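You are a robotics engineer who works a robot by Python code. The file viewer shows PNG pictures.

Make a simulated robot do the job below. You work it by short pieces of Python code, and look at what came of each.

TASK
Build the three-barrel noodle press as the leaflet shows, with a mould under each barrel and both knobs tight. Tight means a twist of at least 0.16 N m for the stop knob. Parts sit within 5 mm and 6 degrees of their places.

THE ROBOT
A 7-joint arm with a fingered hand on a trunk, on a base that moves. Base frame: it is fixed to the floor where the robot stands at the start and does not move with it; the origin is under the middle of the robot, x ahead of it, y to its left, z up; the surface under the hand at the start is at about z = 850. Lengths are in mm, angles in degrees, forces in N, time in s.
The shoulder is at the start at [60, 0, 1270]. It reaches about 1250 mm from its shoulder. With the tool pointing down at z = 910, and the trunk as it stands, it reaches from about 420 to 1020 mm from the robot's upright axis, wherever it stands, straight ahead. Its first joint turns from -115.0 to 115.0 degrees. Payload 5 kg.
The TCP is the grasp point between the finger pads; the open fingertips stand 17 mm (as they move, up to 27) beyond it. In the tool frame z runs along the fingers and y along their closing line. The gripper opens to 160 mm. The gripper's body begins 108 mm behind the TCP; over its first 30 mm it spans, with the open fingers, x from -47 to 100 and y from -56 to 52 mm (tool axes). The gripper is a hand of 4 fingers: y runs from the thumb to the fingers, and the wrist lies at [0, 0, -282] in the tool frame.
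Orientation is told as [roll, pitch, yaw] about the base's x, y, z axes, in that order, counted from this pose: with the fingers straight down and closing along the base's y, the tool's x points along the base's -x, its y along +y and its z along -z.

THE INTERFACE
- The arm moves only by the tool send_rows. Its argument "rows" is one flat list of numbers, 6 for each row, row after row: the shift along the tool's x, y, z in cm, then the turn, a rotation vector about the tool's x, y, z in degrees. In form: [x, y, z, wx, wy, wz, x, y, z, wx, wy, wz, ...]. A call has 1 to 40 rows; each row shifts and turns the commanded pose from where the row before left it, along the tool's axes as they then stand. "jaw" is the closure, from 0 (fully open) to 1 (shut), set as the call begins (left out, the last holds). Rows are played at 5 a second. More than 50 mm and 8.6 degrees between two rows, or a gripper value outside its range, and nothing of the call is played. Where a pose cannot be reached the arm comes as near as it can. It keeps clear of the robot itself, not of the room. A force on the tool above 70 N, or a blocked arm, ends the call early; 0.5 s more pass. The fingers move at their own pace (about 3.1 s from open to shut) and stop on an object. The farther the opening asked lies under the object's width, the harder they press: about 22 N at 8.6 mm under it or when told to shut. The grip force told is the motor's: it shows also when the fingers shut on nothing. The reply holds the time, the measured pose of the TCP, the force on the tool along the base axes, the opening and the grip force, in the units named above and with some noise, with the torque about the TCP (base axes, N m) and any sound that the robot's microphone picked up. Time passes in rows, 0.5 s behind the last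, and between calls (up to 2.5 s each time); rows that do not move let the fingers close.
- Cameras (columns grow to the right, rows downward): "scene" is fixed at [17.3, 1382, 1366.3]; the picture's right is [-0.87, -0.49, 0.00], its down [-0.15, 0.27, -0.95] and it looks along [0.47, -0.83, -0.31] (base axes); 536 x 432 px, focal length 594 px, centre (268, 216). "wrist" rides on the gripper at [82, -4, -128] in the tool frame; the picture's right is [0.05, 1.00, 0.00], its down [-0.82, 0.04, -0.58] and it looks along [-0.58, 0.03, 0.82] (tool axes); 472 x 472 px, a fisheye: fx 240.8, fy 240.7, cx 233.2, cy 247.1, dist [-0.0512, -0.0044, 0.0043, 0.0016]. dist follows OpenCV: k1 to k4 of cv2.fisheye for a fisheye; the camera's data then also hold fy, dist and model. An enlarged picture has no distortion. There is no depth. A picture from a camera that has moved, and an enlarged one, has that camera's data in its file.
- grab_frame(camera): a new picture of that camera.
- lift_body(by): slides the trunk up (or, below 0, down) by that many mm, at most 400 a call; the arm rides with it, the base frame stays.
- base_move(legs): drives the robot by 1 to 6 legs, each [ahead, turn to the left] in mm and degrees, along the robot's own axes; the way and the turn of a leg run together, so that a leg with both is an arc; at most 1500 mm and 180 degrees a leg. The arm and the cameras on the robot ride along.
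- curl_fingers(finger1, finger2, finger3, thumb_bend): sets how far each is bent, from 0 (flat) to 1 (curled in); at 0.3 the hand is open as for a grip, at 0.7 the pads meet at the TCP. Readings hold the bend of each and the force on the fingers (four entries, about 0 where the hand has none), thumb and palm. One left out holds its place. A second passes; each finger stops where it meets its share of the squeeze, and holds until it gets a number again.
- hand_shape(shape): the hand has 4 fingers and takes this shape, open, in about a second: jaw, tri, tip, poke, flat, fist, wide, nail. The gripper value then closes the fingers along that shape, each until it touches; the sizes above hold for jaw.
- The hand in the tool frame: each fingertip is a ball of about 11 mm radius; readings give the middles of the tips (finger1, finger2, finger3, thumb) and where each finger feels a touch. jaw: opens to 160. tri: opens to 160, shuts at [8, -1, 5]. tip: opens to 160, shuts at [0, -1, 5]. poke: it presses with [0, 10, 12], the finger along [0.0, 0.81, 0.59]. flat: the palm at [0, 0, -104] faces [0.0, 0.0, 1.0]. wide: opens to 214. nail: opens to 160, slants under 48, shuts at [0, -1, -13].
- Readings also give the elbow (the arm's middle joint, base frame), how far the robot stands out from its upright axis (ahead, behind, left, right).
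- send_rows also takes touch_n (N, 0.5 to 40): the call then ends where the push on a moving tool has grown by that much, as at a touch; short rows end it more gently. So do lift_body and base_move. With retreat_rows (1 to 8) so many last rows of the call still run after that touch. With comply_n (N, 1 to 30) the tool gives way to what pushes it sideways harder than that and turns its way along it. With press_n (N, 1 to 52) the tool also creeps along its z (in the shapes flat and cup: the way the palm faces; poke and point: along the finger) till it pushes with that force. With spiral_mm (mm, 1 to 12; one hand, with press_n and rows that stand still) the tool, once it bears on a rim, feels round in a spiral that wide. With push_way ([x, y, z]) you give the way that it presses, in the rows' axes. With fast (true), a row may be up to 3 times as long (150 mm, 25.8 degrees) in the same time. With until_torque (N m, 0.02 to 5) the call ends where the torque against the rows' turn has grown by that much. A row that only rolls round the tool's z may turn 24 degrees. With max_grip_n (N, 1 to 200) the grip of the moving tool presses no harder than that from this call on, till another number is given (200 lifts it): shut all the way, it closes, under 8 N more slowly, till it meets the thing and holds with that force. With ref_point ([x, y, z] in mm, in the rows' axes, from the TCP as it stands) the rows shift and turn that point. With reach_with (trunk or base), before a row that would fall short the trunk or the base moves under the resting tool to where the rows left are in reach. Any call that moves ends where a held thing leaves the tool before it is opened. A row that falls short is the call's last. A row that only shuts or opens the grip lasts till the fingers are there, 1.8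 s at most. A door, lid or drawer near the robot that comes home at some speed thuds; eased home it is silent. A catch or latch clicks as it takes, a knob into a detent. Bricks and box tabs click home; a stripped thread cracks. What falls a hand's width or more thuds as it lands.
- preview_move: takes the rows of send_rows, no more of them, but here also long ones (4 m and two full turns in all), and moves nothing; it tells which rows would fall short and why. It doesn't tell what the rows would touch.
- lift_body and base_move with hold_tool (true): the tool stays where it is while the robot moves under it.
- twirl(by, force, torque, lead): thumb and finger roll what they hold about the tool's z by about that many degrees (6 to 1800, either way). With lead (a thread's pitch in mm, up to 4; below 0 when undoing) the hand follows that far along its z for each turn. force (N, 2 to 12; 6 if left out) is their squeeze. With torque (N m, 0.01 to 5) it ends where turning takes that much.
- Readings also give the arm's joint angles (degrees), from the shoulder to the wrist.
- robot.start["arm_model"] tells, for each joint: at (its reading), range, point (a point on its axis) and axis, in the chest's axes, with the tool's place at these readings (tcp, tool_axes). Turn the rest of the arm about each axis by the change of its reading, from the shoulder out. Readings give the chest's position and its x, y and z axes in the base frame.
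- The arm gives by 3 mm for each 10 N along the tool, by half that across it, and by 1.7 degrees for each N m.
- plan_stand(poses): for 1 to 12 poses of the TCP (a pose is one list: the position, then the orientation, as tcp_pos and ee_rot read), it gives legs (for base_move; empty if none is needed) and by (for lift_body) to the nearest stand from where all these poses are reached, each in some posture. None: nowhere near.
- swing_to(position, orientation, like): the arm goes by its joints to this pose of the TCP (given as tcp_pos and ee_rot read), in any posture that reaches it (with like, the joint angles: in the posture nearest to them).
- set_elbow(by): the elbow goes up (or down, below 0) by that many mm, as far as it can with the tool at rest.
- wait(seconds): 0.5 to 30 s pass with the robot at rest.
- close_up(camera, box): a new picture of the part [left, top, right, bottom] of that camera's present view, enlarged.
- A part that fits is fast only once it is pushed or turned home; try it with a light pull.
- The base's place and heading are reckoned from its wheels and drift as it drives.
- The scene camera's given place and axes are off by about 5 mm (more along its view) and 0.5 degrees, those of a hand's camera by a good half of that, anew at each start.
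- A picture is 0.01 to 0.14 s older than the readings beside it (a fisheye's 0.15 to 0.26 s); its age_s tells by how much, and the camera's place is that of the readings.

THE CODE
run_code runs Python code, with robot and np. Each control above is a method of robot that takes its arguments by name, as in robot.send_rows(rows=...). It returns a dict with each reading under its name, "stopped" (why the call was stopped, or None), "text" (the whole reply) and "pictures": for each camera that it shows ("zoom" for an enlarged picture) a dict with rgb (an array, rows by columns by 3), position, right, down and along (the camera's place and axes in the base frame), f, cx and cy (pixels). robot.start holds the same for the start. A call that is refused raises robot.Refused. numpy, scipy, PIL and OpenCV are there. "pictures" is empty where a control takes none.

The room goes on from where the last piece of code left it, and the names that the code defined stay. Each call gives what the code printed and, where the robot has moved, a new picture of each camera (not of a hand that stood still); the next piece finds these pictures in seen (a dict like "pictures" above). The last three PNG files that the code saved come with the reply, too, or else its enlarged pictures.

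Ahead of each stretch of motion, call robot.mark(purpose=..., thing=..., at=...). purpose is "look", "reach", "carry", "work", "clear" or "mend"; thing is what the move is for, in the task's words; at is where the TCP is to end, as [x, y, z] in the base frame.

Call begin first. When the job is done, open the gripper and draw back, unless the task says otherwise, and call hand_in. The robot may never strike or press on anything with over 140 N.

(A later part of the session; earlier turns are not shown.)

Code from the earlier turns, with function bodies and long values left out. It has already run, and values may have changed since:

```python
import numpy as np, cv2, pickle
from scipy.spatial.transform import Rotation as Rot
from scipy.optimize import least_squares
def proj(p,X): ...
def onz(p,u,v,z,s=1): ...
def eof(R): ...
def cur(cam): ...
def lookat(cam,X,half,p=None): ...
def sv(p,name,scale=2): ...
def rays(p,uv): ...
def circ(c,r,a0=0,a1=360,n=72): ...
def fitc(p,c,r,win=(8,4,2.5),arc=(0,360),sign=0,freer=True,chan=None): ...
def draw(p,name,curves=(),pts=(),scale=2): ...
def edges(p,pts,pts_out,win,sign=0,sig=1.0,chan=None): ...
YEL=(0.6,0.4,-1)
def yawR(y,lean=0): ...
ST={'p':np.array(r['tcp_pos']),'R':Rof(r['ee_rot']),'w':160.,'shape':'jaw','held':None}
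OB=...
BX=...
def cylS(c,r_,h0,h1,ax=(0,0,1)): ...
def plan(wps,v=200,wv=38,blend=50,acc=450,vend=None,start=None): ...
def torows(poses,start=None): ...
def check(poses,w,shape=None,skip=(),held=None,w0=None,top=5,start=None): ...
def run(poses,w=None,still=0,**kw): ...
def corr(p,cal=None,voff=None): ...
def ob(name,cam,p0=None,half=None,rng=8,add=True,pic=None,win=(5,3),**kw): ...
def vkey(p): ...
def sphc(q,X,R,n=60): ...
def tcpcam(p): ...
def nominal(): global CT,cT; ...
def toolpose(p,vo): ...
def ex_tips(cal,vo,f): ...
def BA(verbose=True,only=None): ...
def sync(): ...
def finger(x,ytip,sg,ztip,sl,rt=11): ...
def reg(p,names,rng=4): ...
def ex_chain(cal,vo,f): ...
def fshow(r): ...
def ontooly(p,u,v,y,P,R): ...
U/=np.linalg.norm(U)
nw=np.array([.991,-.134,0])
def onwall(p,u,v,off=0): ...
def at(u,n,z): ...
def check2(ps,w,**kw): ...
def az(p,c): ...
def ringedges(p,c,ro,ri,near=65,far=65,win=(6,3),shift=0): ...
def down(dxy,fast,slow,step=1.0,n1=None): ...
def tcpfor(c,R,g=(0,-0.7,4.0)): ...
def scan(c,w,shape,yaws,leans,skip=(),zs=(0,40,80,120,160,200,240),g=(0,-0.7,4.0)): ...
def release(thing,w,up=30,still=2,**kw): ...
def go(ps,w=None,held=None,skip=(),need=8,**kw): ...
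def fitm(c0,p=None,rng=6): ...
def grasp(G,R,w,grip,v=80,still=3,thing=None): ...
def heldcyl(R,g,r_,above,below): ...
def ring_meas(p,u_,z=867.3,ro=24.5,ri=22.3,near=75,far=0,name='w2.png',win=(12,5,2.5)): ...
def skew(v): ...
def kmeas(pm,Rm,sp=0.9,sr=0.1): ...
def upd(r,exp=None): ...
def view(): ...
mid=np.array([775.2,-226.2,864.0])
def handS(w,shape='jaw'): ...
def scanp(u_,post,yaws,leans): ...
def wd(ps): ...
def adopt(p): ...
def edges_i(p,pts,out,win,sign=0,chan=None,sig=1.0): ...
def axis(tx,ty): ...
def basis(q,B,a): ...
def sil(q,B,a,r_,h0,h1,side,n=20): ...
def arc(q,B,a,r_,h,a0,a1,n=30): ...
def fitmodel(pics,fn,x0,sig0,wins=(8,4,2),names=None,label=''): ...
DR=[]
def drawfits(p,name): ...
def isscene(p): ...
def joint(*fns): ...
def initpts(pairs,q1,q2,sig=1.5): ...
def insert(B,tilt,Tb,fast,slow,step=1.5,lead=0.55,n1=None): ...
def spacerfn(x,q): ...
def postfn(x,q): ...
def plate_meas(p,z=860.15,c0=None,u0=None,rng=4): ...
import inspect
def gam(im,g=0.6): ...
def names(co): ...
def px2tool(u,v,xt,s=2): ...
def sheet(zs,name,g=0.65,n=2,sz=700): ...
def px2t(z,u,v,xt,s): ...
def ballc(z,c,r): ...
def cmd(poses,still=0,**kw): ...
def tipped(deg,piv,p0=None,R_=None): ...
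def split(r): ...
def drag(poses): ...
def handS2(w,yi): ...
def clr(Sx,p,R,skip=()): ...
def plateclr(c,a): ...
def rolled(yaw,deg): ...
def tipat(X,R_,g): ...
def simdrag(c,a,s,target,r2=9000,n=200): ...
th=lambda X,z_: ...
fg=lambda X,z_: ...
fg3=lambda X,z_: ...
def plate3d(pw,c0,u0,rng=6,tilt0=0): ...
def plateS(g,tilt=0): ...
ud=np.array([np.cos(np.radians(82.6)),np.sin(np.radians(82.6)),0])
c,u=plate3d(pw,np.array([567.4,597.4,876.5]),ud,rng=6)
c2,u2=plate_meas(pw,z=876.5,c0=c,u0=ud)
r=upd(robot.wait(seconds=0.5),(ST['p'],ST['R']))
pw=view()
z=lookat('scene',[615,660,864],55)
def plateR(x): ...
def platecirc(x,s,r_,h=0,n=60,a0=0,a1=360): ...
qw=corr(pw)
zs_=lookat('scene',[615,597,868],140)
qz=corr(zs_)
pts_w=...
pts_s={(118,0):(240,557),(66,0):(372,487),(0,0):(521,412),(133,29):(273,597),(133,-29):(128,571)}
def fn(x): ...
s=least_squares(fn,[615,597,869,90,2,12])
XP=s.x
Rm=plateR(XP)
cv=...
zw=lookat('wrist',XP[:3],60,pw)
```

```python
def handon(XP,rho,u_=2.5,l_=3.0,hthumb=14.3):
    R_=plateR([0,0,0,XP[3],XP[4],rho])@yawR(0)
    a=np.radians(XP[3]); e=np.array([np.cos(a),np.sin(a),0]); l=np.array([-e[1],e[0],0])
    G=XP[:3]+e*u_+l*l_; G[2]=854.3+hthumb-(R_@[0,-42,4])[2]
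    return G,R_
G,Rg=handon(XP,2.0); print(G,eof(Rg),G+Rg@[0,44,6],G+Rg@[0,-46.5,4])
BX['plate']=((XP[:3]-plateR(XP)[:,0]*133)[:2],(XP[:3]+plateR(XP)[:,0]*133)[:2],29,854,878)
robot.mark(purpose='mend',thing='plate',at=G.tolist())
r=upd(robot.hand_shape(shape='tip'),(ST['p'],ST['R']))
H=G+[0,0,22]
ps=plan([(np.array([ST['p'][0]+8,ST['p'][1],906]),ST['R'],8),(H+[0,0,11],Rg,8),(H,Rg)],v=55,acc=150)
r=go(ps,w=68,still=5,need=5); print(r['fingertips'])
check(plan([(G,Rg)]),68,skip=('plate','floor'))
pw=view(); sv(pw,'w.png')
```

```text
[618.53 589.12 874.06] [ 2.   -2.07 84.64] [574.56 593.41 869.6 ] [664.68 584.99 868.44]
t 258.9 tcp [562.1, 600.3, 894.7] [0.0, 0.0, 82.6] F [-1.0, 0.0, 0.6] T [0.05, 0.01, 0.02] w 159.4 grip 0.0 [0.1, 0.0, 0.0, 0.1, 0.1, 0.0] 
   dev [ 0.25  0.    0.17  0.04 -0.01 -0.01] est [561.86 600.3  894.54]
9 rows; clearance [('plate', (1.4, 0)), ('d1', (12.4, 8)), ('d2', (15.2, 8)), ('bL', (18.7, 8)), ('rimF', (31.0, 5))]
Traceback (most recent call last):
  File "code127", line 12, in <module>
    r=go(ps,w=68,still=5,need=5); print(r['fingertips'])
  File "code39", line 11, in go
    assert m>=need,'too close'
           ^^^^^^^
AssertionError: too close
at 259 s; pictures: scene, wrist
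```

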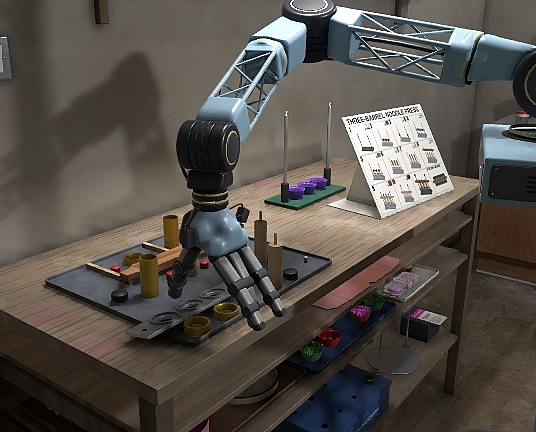

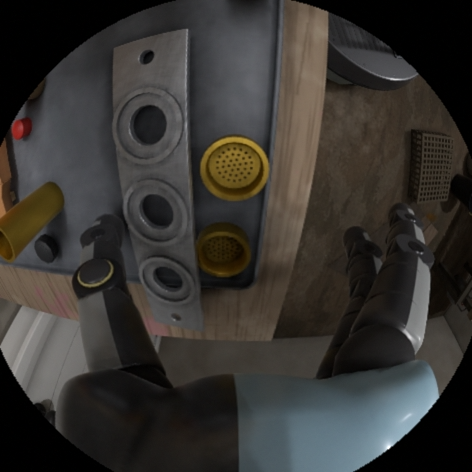

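```python
r=go(ps,w=68,still=6,need=5,skip=('plate',)); print(r['fingertips'])
check(plan([(G,Rg)]),68,skip=('plate','floor'))
pw=view(); sv(pw,'w.png')
def platefit(pics,x0,feats=((-118,6,0,1),(118,6,0,1),(0,15,0,1),(66,15,0,1),(-66,15,0,1)),wins=(8,4),fix=None,verbose=True):
    """pics: list of (cam,picture); fits the 6-dof plate pose to the holes' top edges"""
    x=np.array(x0,float); Z=[]
    for cam,p_ in pics:
        for s_,r_,h_,sg in feats:
            X=x[:3]+plateR(x)[:,0]*s_
            try: Z.append((cam,lookat(cam,X,r_*1.25+9,p_),s_,r_,h_,sg))
            except Exception as e: pass
    for w_ in wins:
        E=[]
        for cam,z_,s_,r_,h_,sg in Z:
            q=corr(z_); uv=edges(q,platecirc(x,s_,r_,h_,48),platecirc(x,s_,r_+1,h_,48),w_*(2.5 if w_>5 else 1.5),0)[0]
            if len(uv)>5: E.append((q,uv,s_,r_,h_,cam))
        def fn(x):
            Rm=plateR(x); o=[]
            for q,uv,s_,r_,h_,cam in E:
                o_,D=rays(q,uv); o_=Rm.T@(o_-x[:3]); D=D@Rm; t=(h_-o_[2])/D[:,2]; Pn=o_+D*t[:,None]
                rad=np.c_[Pn[:,0]-s_,Pn[:,1]]; rn=np.linalg.norm(rad,axis=1); n2=rad/rn[:,None]
                k=np.abs(D[:,2])/np.sqrt(D[:,2]**2+(n2*D[:,:2]).sum(1)**2)
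                o.append((rn-r_)*k/(0.25 if cam=='wrist' else 0.35))
            o=np.concatenate(o); o=np.sign(o)*np.sqrt(2*np.log1p(o*o/2))
            return np.r_[o,(x-x0)/(np.array([9,9,9,5,5,5]) if fix is None else np.array(fix))]
        s=least_squares(fn,x); x=s.x
    if verbose: print('plate',x,'+-',np.sqrt(np.diag(np.linalg.inv(s.jac.T@s.jac))),'med',np.median(np.abs(s.fun)).round(2),[len(e[1]) for e in E])
    return x,Z,E
```

```text
9 rows; clearance [('d1', (12.4, 8)), ('d2', (15.2, 8)), ('bL', (18.7, 8)), ('rimF', (31.0, 5)), ('rimL', (63.7, 0))]
t 262.0 tcp [619.4, 587.6, 895.7] [1.8, -2.0, 84.6] F [0.07, 0.16, 0.16] T [-0.03, 0.01, -0.01] w 68.6 grip 0.0 [0.0, 0.0, 0.1, 0.1, 0.0, 0.0] 
   dev [ 0.87 -1.52 -0.36 -0.09 -0.19 -0.05] est [618.77 588.7  895.96]
[[29.9, 122.1, -12.6], [-0.5, 43.7, 6.0], [-30.0, 122.9, -12.9], [0.2, -47.0, 4.0]]
3 rows; clearance [('d1', (0.3, 2)), ('d2', (5.3, 2)), ('bL', (14.8, 1)), ('rimF', (22.6, 2)), ('rimL', (54.0, 2))]
at 262 s; pictures: scene, wrist, w.png
```

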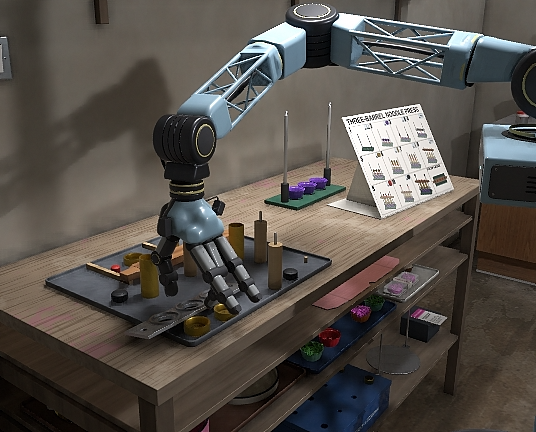

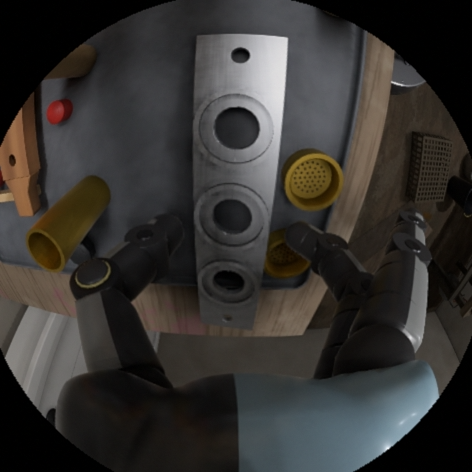

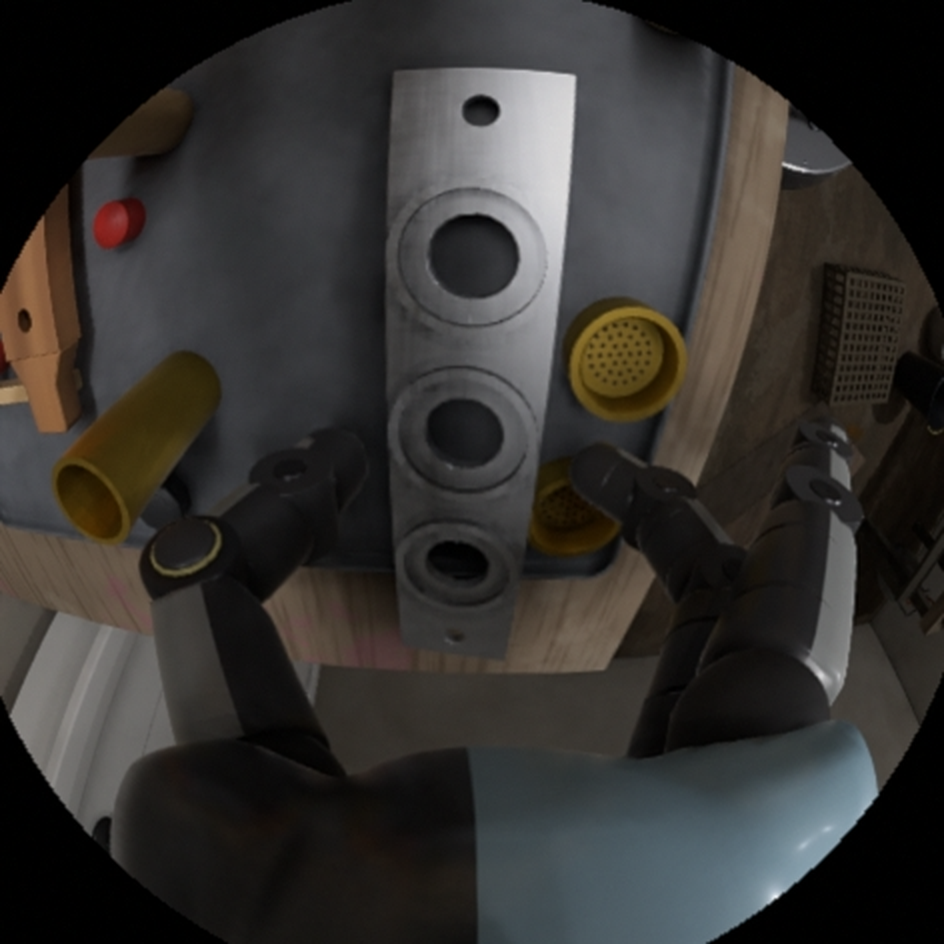

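```python
def platefit(pics,x0,feats=((-118,5.9,0),(118,5.9,0),(0,15,0),(66,15,0),(-66,15,0)),wins=(16,7,4),sig=(9,9,9,5,5,5),verbose=True,name=None):
    """pics: list of (cam,picture); fits the 6-dof plate pose to the holes' top edges"""
    x=np.array(x0,float); Z=[]
    for cam,p_ in pics:
        for s_,r_,h_ in feats:
            X=x[:3]+plateR(x)[:,0]*s_
            try: Z.append((cam,lookat(cam,X,r_*1.25+9,p_),s_,r_,h_))
            except Exception as e: pass
    for w_ in wins:
        E=[]
        for cam,z_,s_,r_,h_ in Z:
            q=corr(z_); uv=edges(q,platecirc(x,s_,r_,h_,48),platecirc(x,s_,r_+1,h_,48),w_,0)[0]
            if len(uv)>5: E.append((q,uv,s_,r_,h_,cam,rays(q,uv),z_))
        def fn(x):
            Rm=plateR(x); o=[]
            for q,uv,s_,r_,h_,cam,D,_ in E:
                o_=Rm.T@(q['position']-x[:3]); D=D@Rm; t=(h_-o_[2])/D[:,2]; Pn=o_+D*t[:,None]
                rad=np.c_[Pn[:,0]-s_,Pn[:,1]]; rn=np.linalg.norm(rad,axis=1); n2=rad/rn[:,None]
                k=np.abs(D[:,2])/np.sqrt(D[:,2]**2+(n2*D[:,:2]).sum(1)**2)
                o.append((rn-r_)*k/(0.25 if cam=='wrist' else 0.35))
            o=np.concatenate(o); o=np.sign(o)*np.sqrt(2*np.log1p(o*o/2))
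            return np.r_[o,(x-x0)/np.array(sig)]
        s=least_squares(fn,x); x=s.x
    if verbose: print('plate',x,'+-',np.sqrt(np.diag(np.linalg.inv(s.jac.T@s.jac))),'med',np.median(np.abs(s.fun)).round(2),[len(e[1]) for e in E])
    if name:
        ims=[]
        for q,uv,s_,r_,h_,cam,D,z_ in E:
            im=z_['rgb'].copy()
            for pts,col in((proj(q,platecirc(x,s_,r_,h_,100)),[0,255,0]),(uv,[255,0,0])):
                for u_,v_ in pts.astype(int):
                    if 0<=v_<im.shape[0] and 0<=u_<im.shape[1]: im[v_,u_]=col
            ims.append({'rgb':im})
        sheet(ims,name,0.7,n=3,sz=472)
    return x
XW=platefit([('wrist',pw)],XP,name='t.png')
dd=[ob(n,'wrist',pw,add=False,chan=YEL)[1] for n in('d1','d2')]
print(ST['p'])
```

```text
plate [620.56 587.81 869.09  84.78   2.19   9.78] +- [0.03 0.04 0.09 0.02 0.05 0.44] med 0.55 [47, 47, 46, 48, 48]
d1       [559.61 561.34 870.35] d=45.63 n=72 sd=0.17 off [-0.04 -0.99]
d2       [574.68 631.26 870.35] d=45.80 n=33 sd=0.24 off [-0.46 -1.18]
[618.54 588.77 895.78]
at 262 s; pictures: t.png
```

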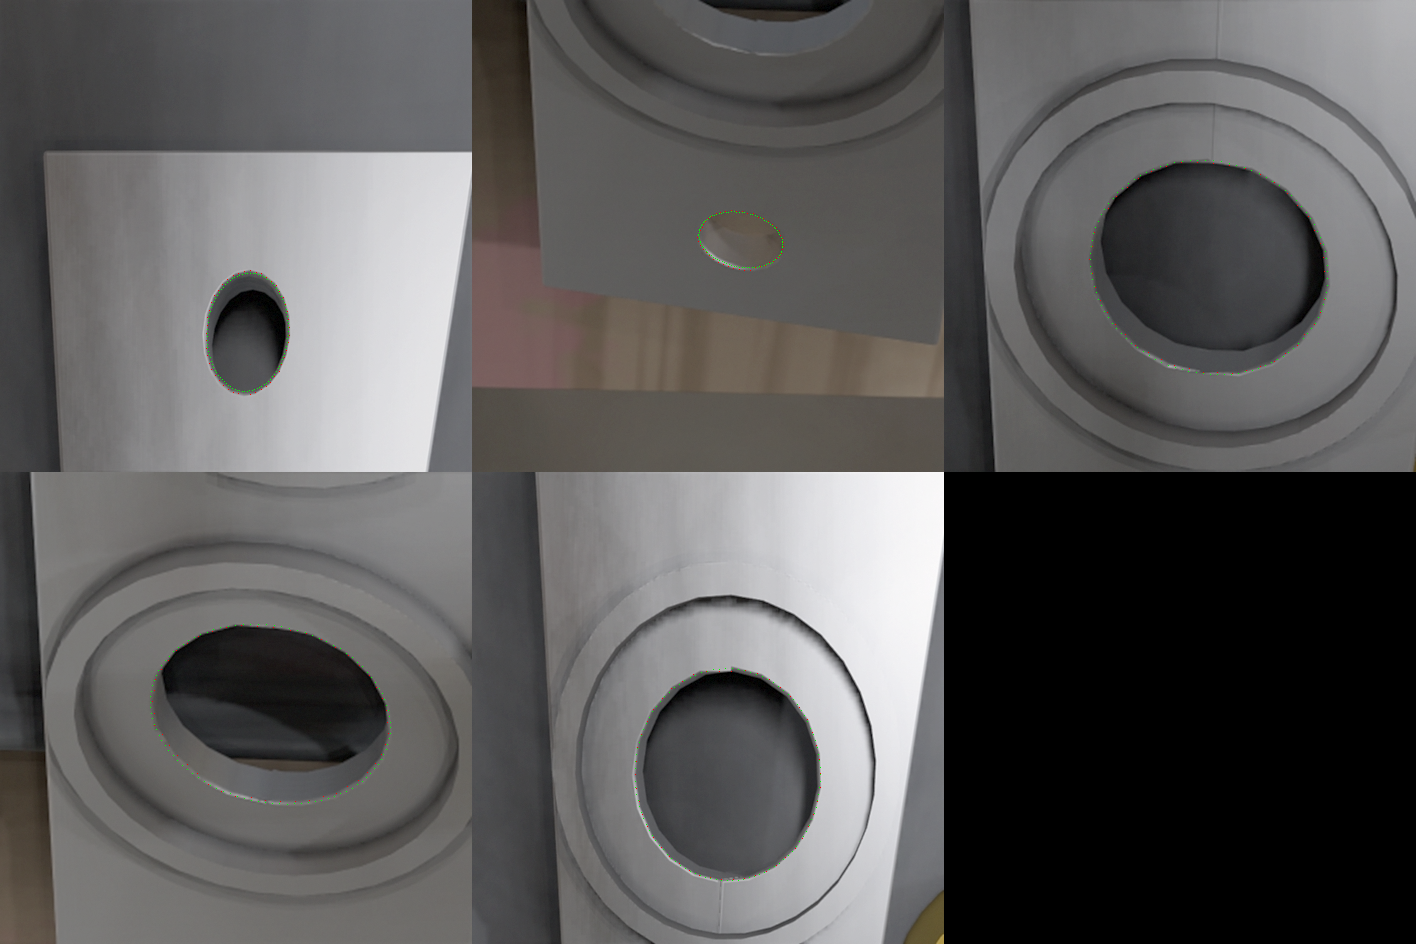

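```python
XP=XW.copy(); G,Rg=handon(XP,2.0,u_=1.5,l_=2.8); print(G)
robot.mark(purpose='reach',thing='plate',at=G.tolist())
ps=[(G+[0,0,k],Rg) for k in (17,12,7,3.5,2,1.2,.4,-.4,-1.2,-2,-2.8,-3.5)]
r=run(ps,w=65,touch_n=2.0); print(r['fingertips'])
CP=ST['p']+[0,0,-0.5]
r=run([(CP,Rg)],still=3)
r=run([],w=0,still=6,max_grip_n=7); print(r['fingertips'])
z=lookat('scene',[618,590,870],55); sv(z,'s.png')
```

```text
[617.91 589.55 874.06]
t 264.5 tcp [617.7, 588.3, 874.4] [2.0, -2.3, 84.8] F [-0.1, -0.1, -0.5] T [0.0, -0.04, -0.03] w 65.3 grip 0.1 [0.0, 0.0, 0.1, 0.0, 0.7, 0.1] STOP: stopped in row 10: the force on the tool changed by as much as was asked; the commanded po
   dev [-0.21 -1.25  3.84  0.11 -0.01  0.02] est [617.92 589.12 874.42]
    ['touch: [-, -, -, [8.7, -50.8, 17.6]]']
[[29.9, 124.9, -14.7], [-0.3, 43.2, 6.7], [-30.3, 124.4, -14.0], [0.0, -45.3, 3.8]]
t 265.4 tcp [617.8, 588.3, 874.9] [1.9, -2.4, 84.7] F [-0.21, 0.34, 1.62] T [-0.07, -0.1, -0.05] w 64.4 grip 0.1 [0.0, 0.0, 0.1, 0.1, 2.0, 0.1] 
   dev [-0.12 -0.82  0.98  0.2  -0.12 -0.09] est [617.92 589.09 874.03]
    ['touch: [-, -, -, [8.2, -52.2, 19.0]]']
t 267.9 tcp [619.0, 588.5, 874.2] [2.0, -2.4, 84.8] F [0.54, 0.34, 0.88] T [0.01, -0.02, 0.0] w 53.5 grip 7.0 [0.0, 6.3, 0.1, 0.1, 6.9, 0.0] 
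   dev [ 1.08 -0.59  0.17  0.19 -0.01  0.03] est [617.96 589.07 874.05]
    ['touch: [-, [0.2, 28.1, 6.2], -, [0.9, -31.2, 7.4]]']
[[30.1, 94.5, 3.4], [-0.2, 35.7, 7.2], [-30.0, 100.3, 2.4], [0.0, -40.2, 4.3]]
at 268 s; pictures: scene, wrist, s.png
```

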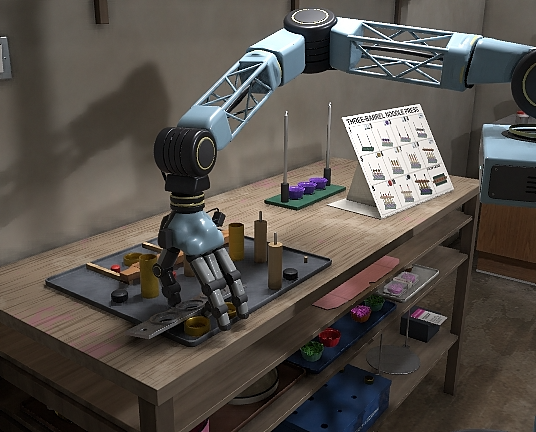

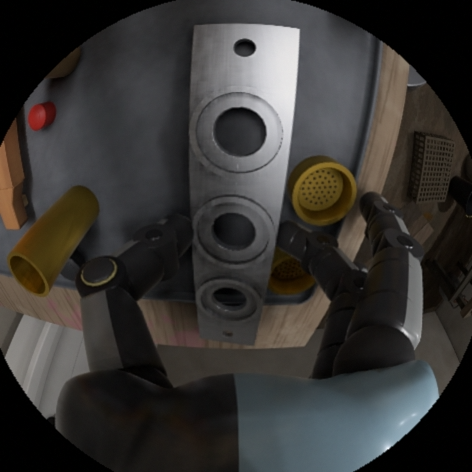

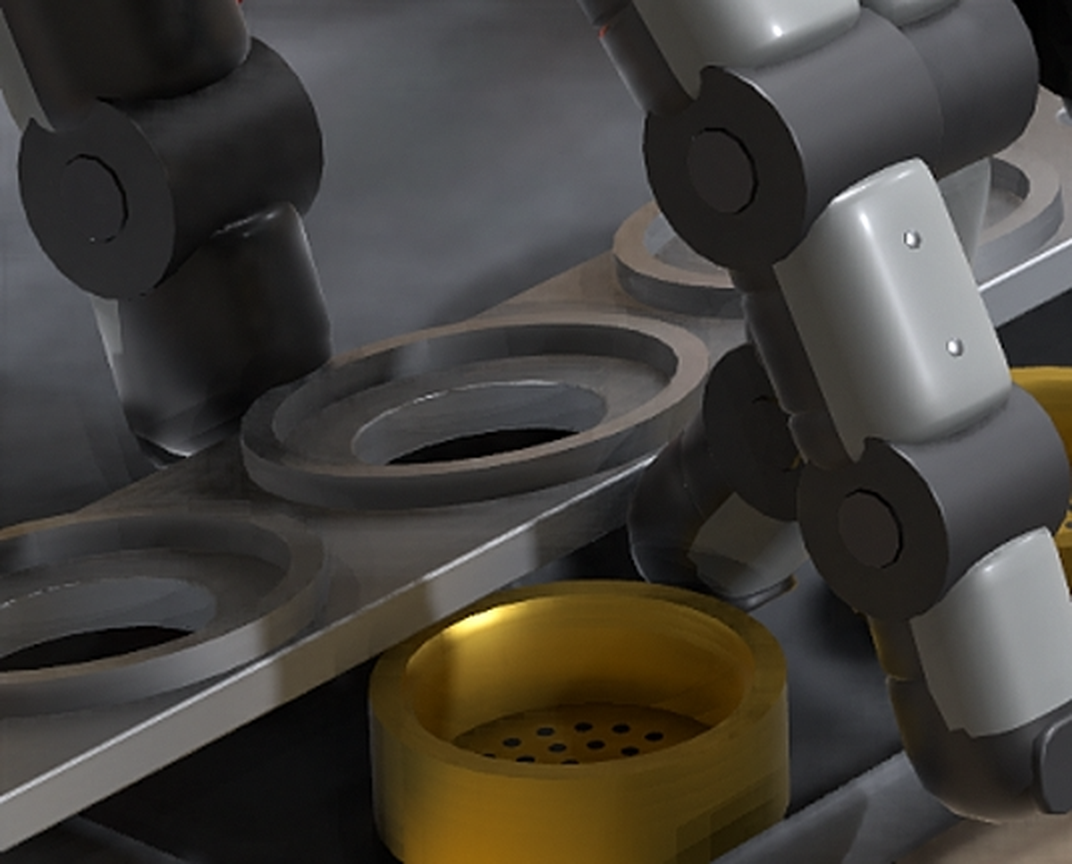

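```python
r=run([],w=0,still=4,max_grip_n=14); print(r['fingertips'])
if r['gripper_width']>49:
    robot.mark(purpose='carry',thing='plate',at=(CP+[0,0,12]).tolist())
    r=cmd([(CP+[0,0,k],Rg) for k in (1,2,3.5,5.5,8,10.5,12)],still=5); print(r['fingertips'])
pw=view(); x0=XP.copy(); x0[2]+=ST['p'][2]-CP[2]-1; XW=platefit([('wrist',pw)],x0)
print('in tool',ST['R'].T@(XW[:3]-ST['p']))
z=lookat('scene',[618,590,875],140); sv(z,'s.png')
```

```text
t 268.9 tcp [619.1, 588.5, 874.2] [2.0, -2.4, 84.9] F [0.44, 0.55, 0.45] T [0.0, -0.09, 0.05] w 52.6 grip 14.0 [0.0, 12.5, 0.0, 0.0, 13.1, 0.0] 
   dev [ 1.14 -0.57  0.15  0.17 -0.    0.13] est [618.   589.05 874.07]
    ['touch: [-, [-0.5, 27.3, 6.6], -, [1.0, -30.1, 5.5]]']
[[30.0, 95.0, 4.7], [0.6, 35.0, 6.1], [-30.0, 95.0, 4.4], [0.0, -40.2, 4.3]]
t 271.4 tcp [617.8, 589.0, 885.1] [2.2, -2.4, 84.6] F [0.07, 0.26, -2.26] T [-0.03, -0.01, 0.01] w 52.0 grip 14.2 [0.1, 12.3, 0.0, 0.0, 11.9, 0.0] 
   dev [-0.12 -0.12 -0.82  0.23  0.18 -0.17] est [617.9  589.09 885.56]
    ['touch: [-, [-0.1, 27.7, 4.9], -, [1.0, -29.8, 6.3]]']
[[30.0, 95.0, 4.7], [0.4, 35.4, 5.5], [-30.0, 95.0, 4.4], [-0.1, -39.2, 3.6]]
plate [619.28 587.07 880.3   84.32   2.97   9.97] +- [0.03 0.04 0.07 0.02 0.04 0.38] med 0.45 [47, 44, 45, 48, 48]
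in tool [ 2.34 -1.65  5.14]
at 271 s; pictures: scene, wrist, s.png
```

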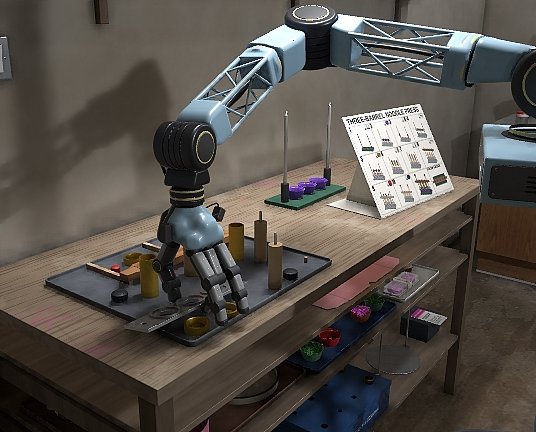

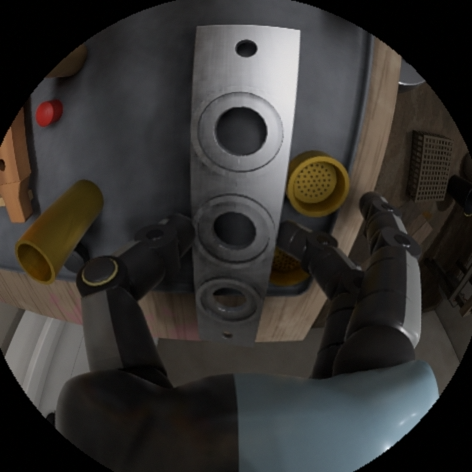

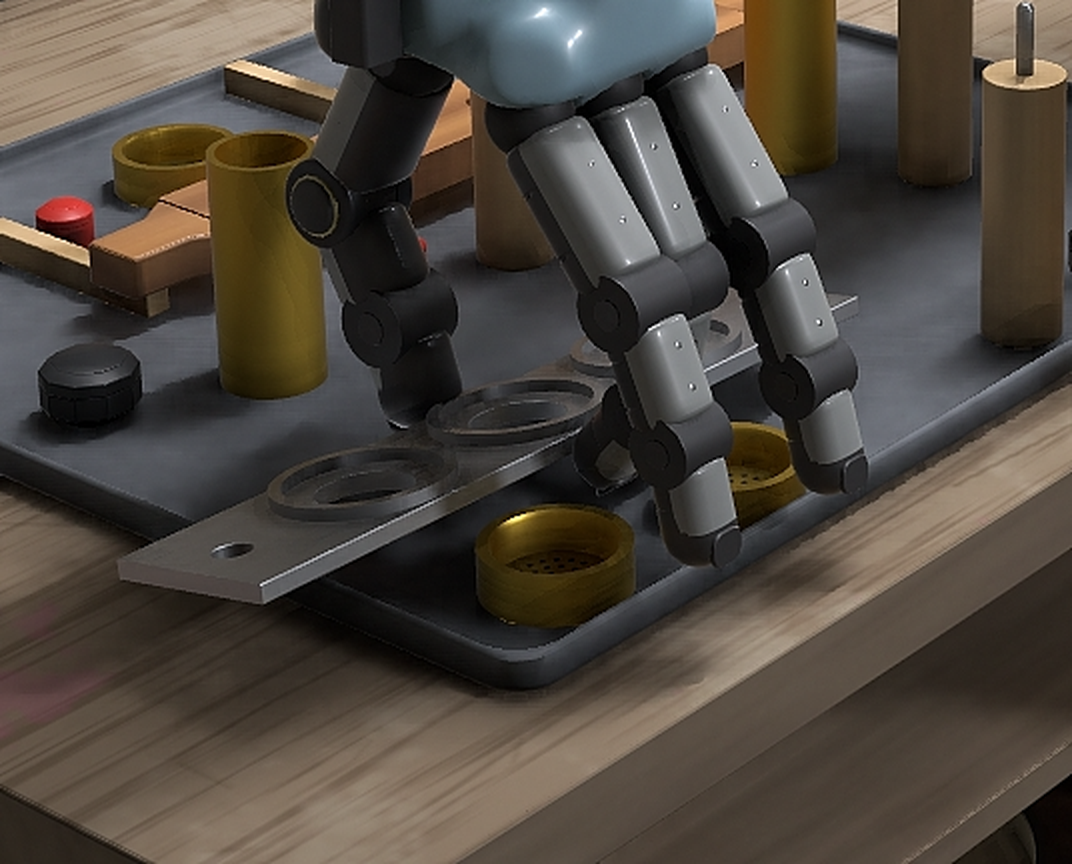

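```python
def relpose(XW): return ST['R'].T@(XW[:3]-ST['p']), ST['R'].T@plateR(XW)
g1,Q1=relpose(XW)
r=upd(robot.wait(seconds=3),(ST['p'],ST['R']))
pw=view(); XW=platefit([('wrist',pw)],XW); g2,Q2=relpose(XW)
print(g1,g2,np.degrees(Rot.from_matrix(Q2@Q1.T).as_rotvec()))
gP,QP=g2,Q2
def plateH(g,Q): return np.array([[*(g+Q@[x,y,z]),1] for x in np.linspace(-132,132,34) for y in(-28,-14,0,14,28) for z in(-1,-5)])
HP=plateH(gP,QP)
def forplate(X):
    R_=plateR(np.array(X,float))@QP.T; return (np.array(X[:3],float)-R_@gP,R_)
ua=np.degrees(np.arctan2(U[1],U[0])); print(ua,mid,OB['postN'],OB['postF'])
BX.pop('plate',None)
wps=[forplate([622,575,960,84,1.5,6])+(40,),forplate([*at(520,-90,1120)[:3],83,0,0])+(150,),forplate([*at(270,-30,1170)[:3],ua,0,0])+(100,),forplate([*at(15,0,1165)[:3],ua,0,0])+(15,),forplate([*at(0,0,1148)[:3],ua,0,0])]
ps=plan(wps,v=200,acc=300); check(ps,52,held=HP,skip=('floor',)); wd(ps)
Wr=np.array([p_+R_@[0,0,-282] for p_,R_ in ps]); print(Wr[:,2].max(),(Wr@nw).max())
dn=plan([forplate([*at(0,0,925)[:3],ua,0,0])],start=ps[-1],v=150)
check(dn,52,skip=('floor',),start=ps[-1]); check(dn[-1:],75,skip=('floor',),start=dn[-1],w0=75)
print(robot.preview_move(rows=torows(ps))['text']); print(robot.preview_move(rows=torows(ps[::3]+dn))['text'])
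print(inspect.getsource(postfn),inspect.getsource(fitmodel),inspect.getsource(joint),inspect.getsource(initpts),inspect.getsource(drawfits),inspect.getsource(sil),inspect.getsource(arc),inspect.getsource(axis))
```

```text
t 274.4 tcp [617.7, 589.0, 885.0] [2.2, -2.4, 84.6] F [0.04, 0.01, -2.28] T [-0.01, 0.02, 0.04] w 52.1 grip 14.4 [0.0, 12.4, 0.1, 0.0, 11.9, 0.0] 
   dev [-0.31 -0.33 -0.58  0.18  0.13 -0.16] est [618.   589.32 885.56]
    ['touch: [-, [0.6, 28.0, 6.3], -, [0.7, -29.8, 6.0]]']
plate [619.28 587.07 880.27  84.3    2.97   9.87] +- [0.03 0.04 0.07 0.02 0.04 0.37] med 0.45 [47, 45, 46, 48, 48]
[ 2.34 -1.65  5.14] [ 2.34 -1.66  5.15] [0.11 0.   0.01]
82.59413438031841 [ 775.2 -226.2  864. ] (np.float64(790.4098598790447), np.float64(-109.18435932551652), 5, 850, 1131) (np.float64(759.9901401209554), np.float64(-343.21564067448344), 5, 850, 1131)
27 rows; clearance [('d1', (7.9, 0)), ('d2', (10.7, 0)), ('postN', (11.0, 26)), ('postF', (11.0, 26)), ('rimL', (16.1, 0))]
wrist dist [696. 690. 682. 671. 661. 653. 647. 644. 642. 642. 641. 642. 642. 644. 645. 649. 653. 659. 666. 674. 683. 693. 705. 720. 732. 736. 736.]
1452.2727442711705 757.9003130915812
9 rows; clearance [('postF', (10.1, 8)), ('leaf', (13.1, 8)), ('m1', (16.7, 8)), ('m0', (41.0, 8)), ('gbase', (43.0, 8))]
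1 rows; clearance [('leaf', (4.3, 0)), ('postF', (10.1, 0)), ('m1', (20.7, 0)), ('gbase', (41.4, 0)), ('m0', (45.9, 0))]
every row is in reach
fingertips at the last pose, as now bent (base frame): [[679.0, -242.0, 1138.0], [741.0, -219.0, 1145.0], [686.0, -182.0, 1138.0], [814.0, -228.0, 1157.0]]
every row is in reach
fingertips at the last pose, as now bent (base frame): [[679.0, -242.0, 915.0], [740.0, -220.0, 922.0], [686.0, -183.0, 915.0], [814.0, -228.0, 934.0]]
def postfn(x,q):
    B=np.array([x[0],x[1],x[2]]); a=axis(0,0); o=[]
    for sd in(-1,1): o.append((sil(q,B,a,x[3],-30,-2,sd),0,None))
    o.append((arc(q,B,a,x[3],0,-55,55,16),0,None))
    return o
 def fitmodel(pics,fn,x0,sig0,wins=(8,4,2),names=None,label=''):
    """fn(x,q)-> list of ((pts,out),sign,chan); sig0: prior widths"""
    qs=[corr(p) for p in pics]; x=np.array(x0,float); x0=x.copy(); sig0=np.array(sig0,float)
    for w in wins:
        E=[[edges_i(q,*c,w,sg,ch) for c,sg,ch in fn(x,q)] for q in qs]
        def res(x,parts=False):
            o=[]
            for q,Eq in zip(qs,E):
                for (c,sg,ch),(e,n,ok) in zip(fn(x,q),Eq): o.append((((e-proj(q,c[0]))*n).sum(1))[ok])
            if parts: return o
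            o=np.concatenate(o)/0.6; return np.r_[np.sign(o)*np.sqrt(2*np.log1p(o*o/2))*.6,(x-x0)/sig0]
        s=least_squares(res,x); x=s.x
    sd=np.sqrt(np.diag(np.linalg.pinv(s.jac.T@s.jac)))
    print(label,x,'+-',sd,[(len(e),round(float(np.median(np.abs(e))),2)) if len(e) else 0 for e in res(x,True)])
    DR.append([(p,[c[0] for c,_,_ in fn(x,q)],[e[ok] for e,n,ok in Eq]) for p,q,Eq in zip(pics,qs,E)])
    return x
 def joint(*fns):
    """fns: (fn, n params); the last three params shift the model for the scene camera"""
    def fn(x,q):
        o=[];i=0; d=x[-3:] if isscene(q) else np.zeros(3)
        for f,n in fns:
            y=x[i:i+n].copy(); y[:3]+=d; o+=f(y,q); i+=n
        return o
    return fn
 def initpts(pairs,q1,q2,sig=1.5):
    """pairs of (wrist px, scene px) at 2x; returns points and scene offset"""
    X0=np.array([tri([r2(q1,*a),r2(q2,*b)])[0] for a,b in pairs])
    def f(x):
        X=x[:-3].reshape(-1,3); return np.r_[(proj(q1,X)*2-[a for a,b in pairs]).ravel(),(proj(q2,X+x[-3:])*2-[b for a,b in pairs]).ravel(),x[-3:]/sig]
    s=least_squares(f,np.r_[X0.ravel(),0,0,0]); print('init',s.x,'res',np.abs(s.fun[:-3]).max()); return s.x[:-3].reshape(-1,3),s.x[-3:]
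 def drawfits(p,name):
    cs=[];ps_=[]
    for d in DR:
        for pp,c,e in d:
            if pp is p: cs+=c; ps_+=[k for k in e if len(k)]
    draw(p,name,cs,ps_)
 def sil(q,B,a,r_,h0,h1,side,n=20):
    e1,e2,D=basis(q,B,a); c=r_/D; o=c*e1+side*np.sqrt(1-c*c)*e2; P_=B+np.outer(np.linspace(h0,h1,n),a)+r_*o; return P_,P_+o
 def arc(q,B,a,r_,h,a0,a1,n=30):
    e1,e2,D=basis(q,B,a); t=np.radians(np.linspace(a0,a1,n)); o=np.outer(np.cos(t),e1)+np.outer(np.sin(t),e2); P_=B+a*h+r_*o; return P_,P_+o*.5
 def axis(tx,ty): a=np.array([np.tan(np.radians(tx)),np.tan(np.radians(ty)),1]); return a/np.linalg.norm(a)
at 274 s; pictures: scene, wrist, 609_zoom.png, 610_zoom.png, 611_zoom.png
```

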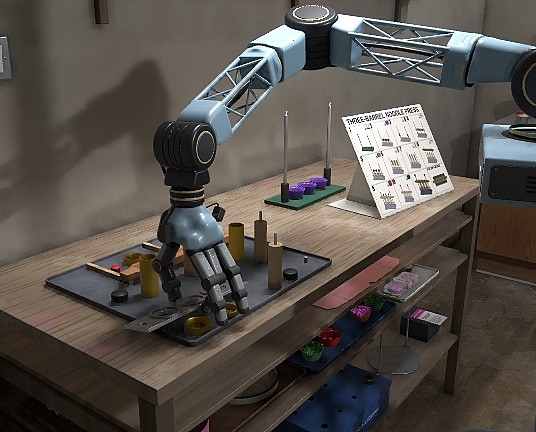

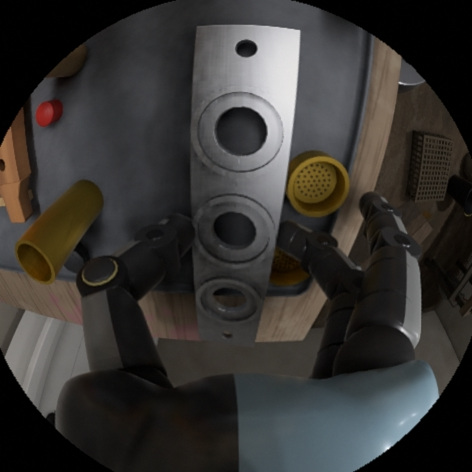

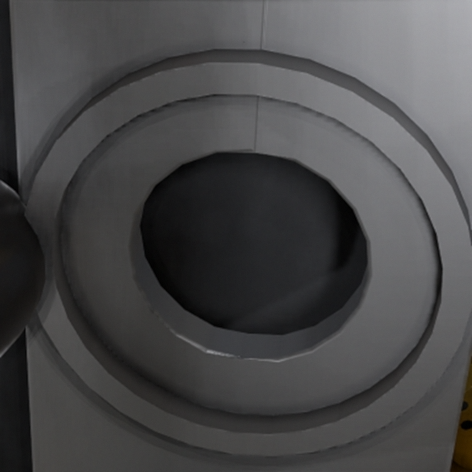

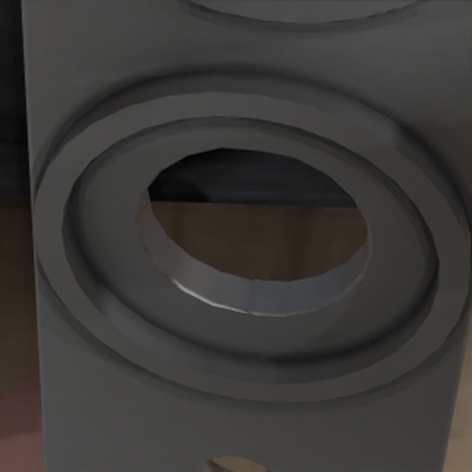

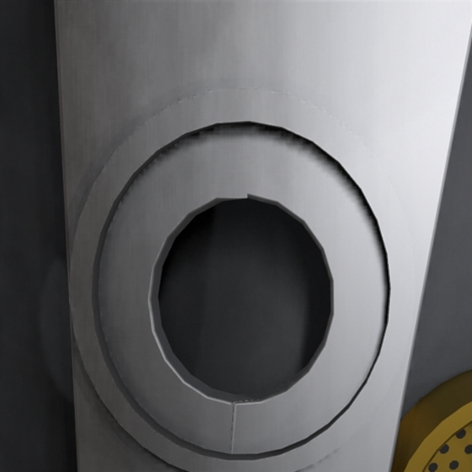

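```python
robot.mark(purpose='carry',thing='plate',at=dn[-1][0].tolist())
r=go(ps,held=HP,need=6,still=7); print(r['elbow'],r['joint angles'])
pw=view(); sc=cur('scene')
XW=platefit([('wrist',pw)],[*(ST['p']+ST['R']@gP),ua,0,0]); g2,Q2=relpose(XW); print(g2,np.degrees(Rot.from_matrix(Q2@QP.T).as_rotvec()))
sv(pw,'w.png')
zN=lookat('scene',at(118,0,1135),22,sc); zF=lookat('scene',at(-118,0,1135),22,sc)
wN=lookat('wrist',at(118,0,1135),22,pw); wF=lookat('wrist',at(-118,0,1135),22,pw)
sheet([zN,zF,wN,wF],'t.png',0.7)
```

```text
27 rows; clearance [('d1', (7.9, 0)), ('d2', (10.7, 0)), ('postN', (11.0, 26)), ('postF', (11.0, 26)), ('rimL', (16.1, 0))]
wrist high: max z 1452, max n 758
t 281.3 tcp [775.0, -223.6, 1153.9] [-7.8, 0.9, 83.2] F [0.17, -0.14, -2.01] T [0.04, 0.0, -0.01] w 51.8 grip 13.6 [0.1, 13.4, 0.0, 0.1, 12.5, 0.1] 
   dev [ 1.83 -0.07  1.05 -0.11  0.    0.28] est [ 774.46 -223.4  1153.54]
    ['touch: [-, [0.3, 27.0, 5.2], -, [1.7, -29.8, 6.8]]']
[286.5, -306.0, 1443.5] [83.4, 68.8, 86.4, 90.3, -72.7, 79.8, -156.3]
plate [ 777.27 -225.91 1148.46   82.45    0.6     0.63] +- [0.03 0.04 0.07 0.02 0.04 0.37] med 0.43 [48, 48, 47, 48, 48]
[ 2.37 -2.01  5.45] [-0.62 -0.67  0.39]
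at 281 s; pictures: scene, wrist, w.png, t.png
```

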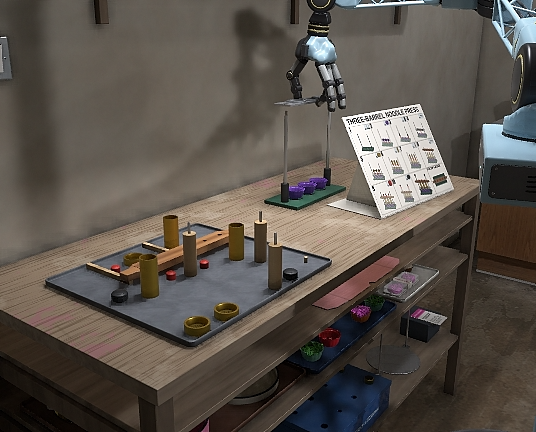

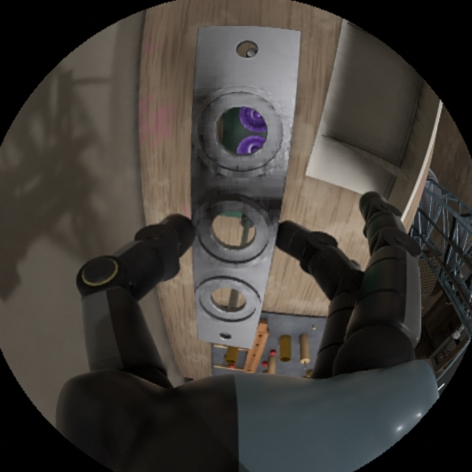

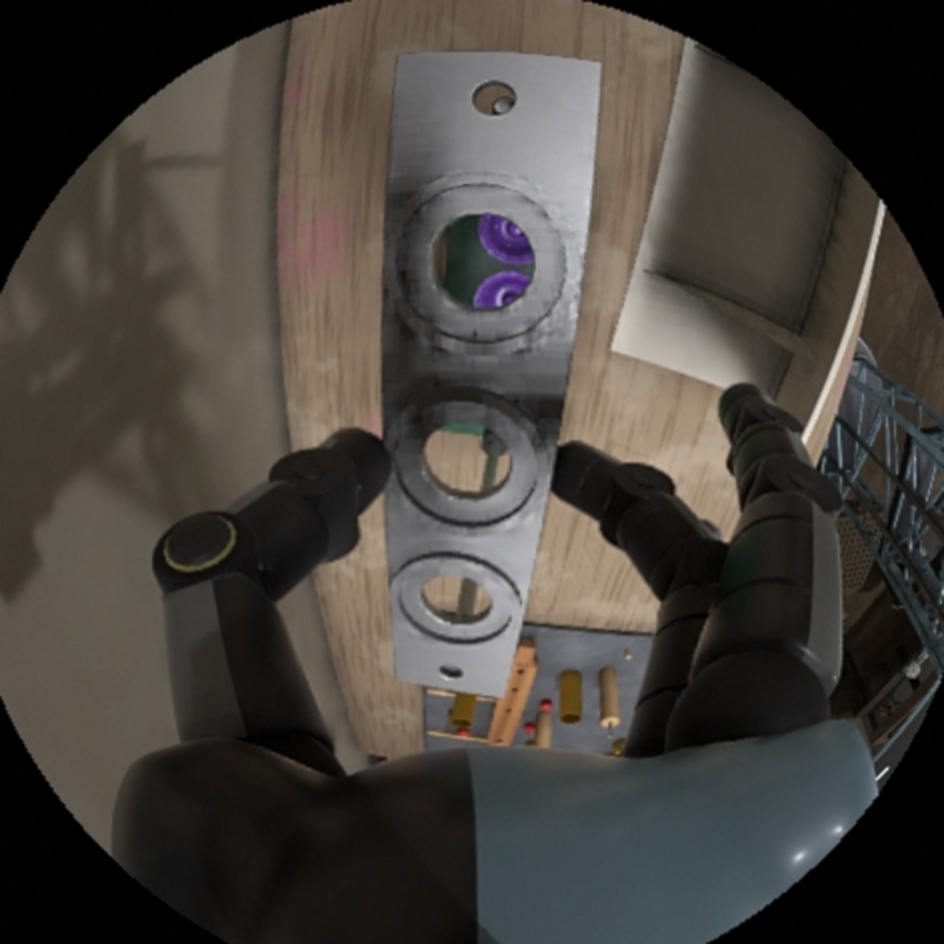

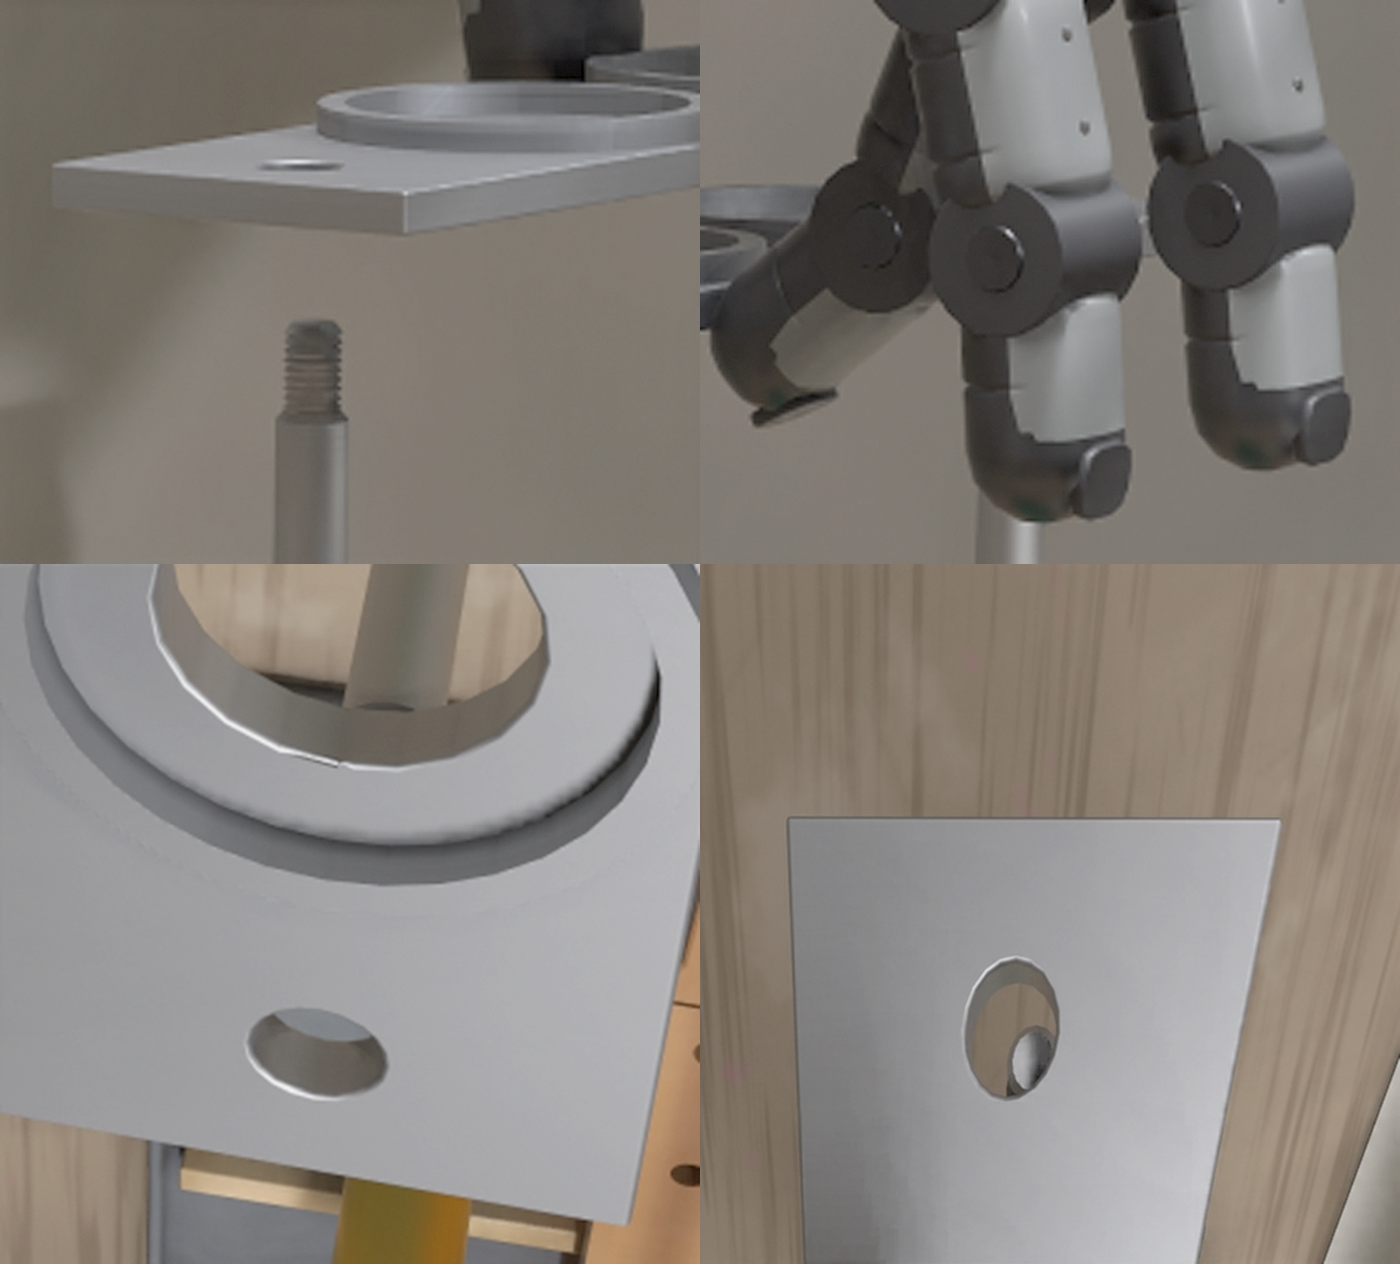

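```python
k=472/700
PF=onz(corr(wF),(1031-700)*k,(1060-564)*k,1130.5); print('far post top',PF)
zt=lookat('wrist',PF,8,pw); cF,rr,uv,sd=fitc(zt,PF,2.9,win=(8,4),sign=-1); print(cF,2*rr,len(uv),sd); draw(zt,'t.png',[circ(cF,rr)],[uv])
def nearfn(x,q):
    B=np.array([x[0],x[1],1116.5]); return [(sil(q,B,axis(0,0),x[2],-22,-3,sd_),0,None) for sd_ in(-1,1)]
wN2=lookat('wrist',[790.4,-109.2,1104],18,pw); DR.clear()
xn=fitmodel([wN2],nearfn,[790.4,-109.2,4.9],[3,.3,.3],wins=(10,5,3)); drawfits(wN2,'u.png')
Rm=plateR(XW); hN=XW[:3]+Rm[:,0]*118; hF=XW[:3]-Rm[:,0]*118
print('holes',hN,hF); print('offset N',xn[:2]-hN[:2],'F',cF[:2]-hF[:2])
```

```text
far post top [ 760.08 -344.29 1130.5 ]
[ 759.9  -344.14 1130.5 ] 5.726519967154718 39 0.5018944256848364
 [ 791.54 -109.21    5.01] +- [0.06 0.3  0.03] [(16, 0.14), (19, 0.1)]
holes [ 792.77 -108.94 1149.69] [ 761.77 -342.88 1147.22]
offset N [-1.23 -0.27] F [-1.87 -1.26]
at 281 s; pictures: t.png, u.png
```

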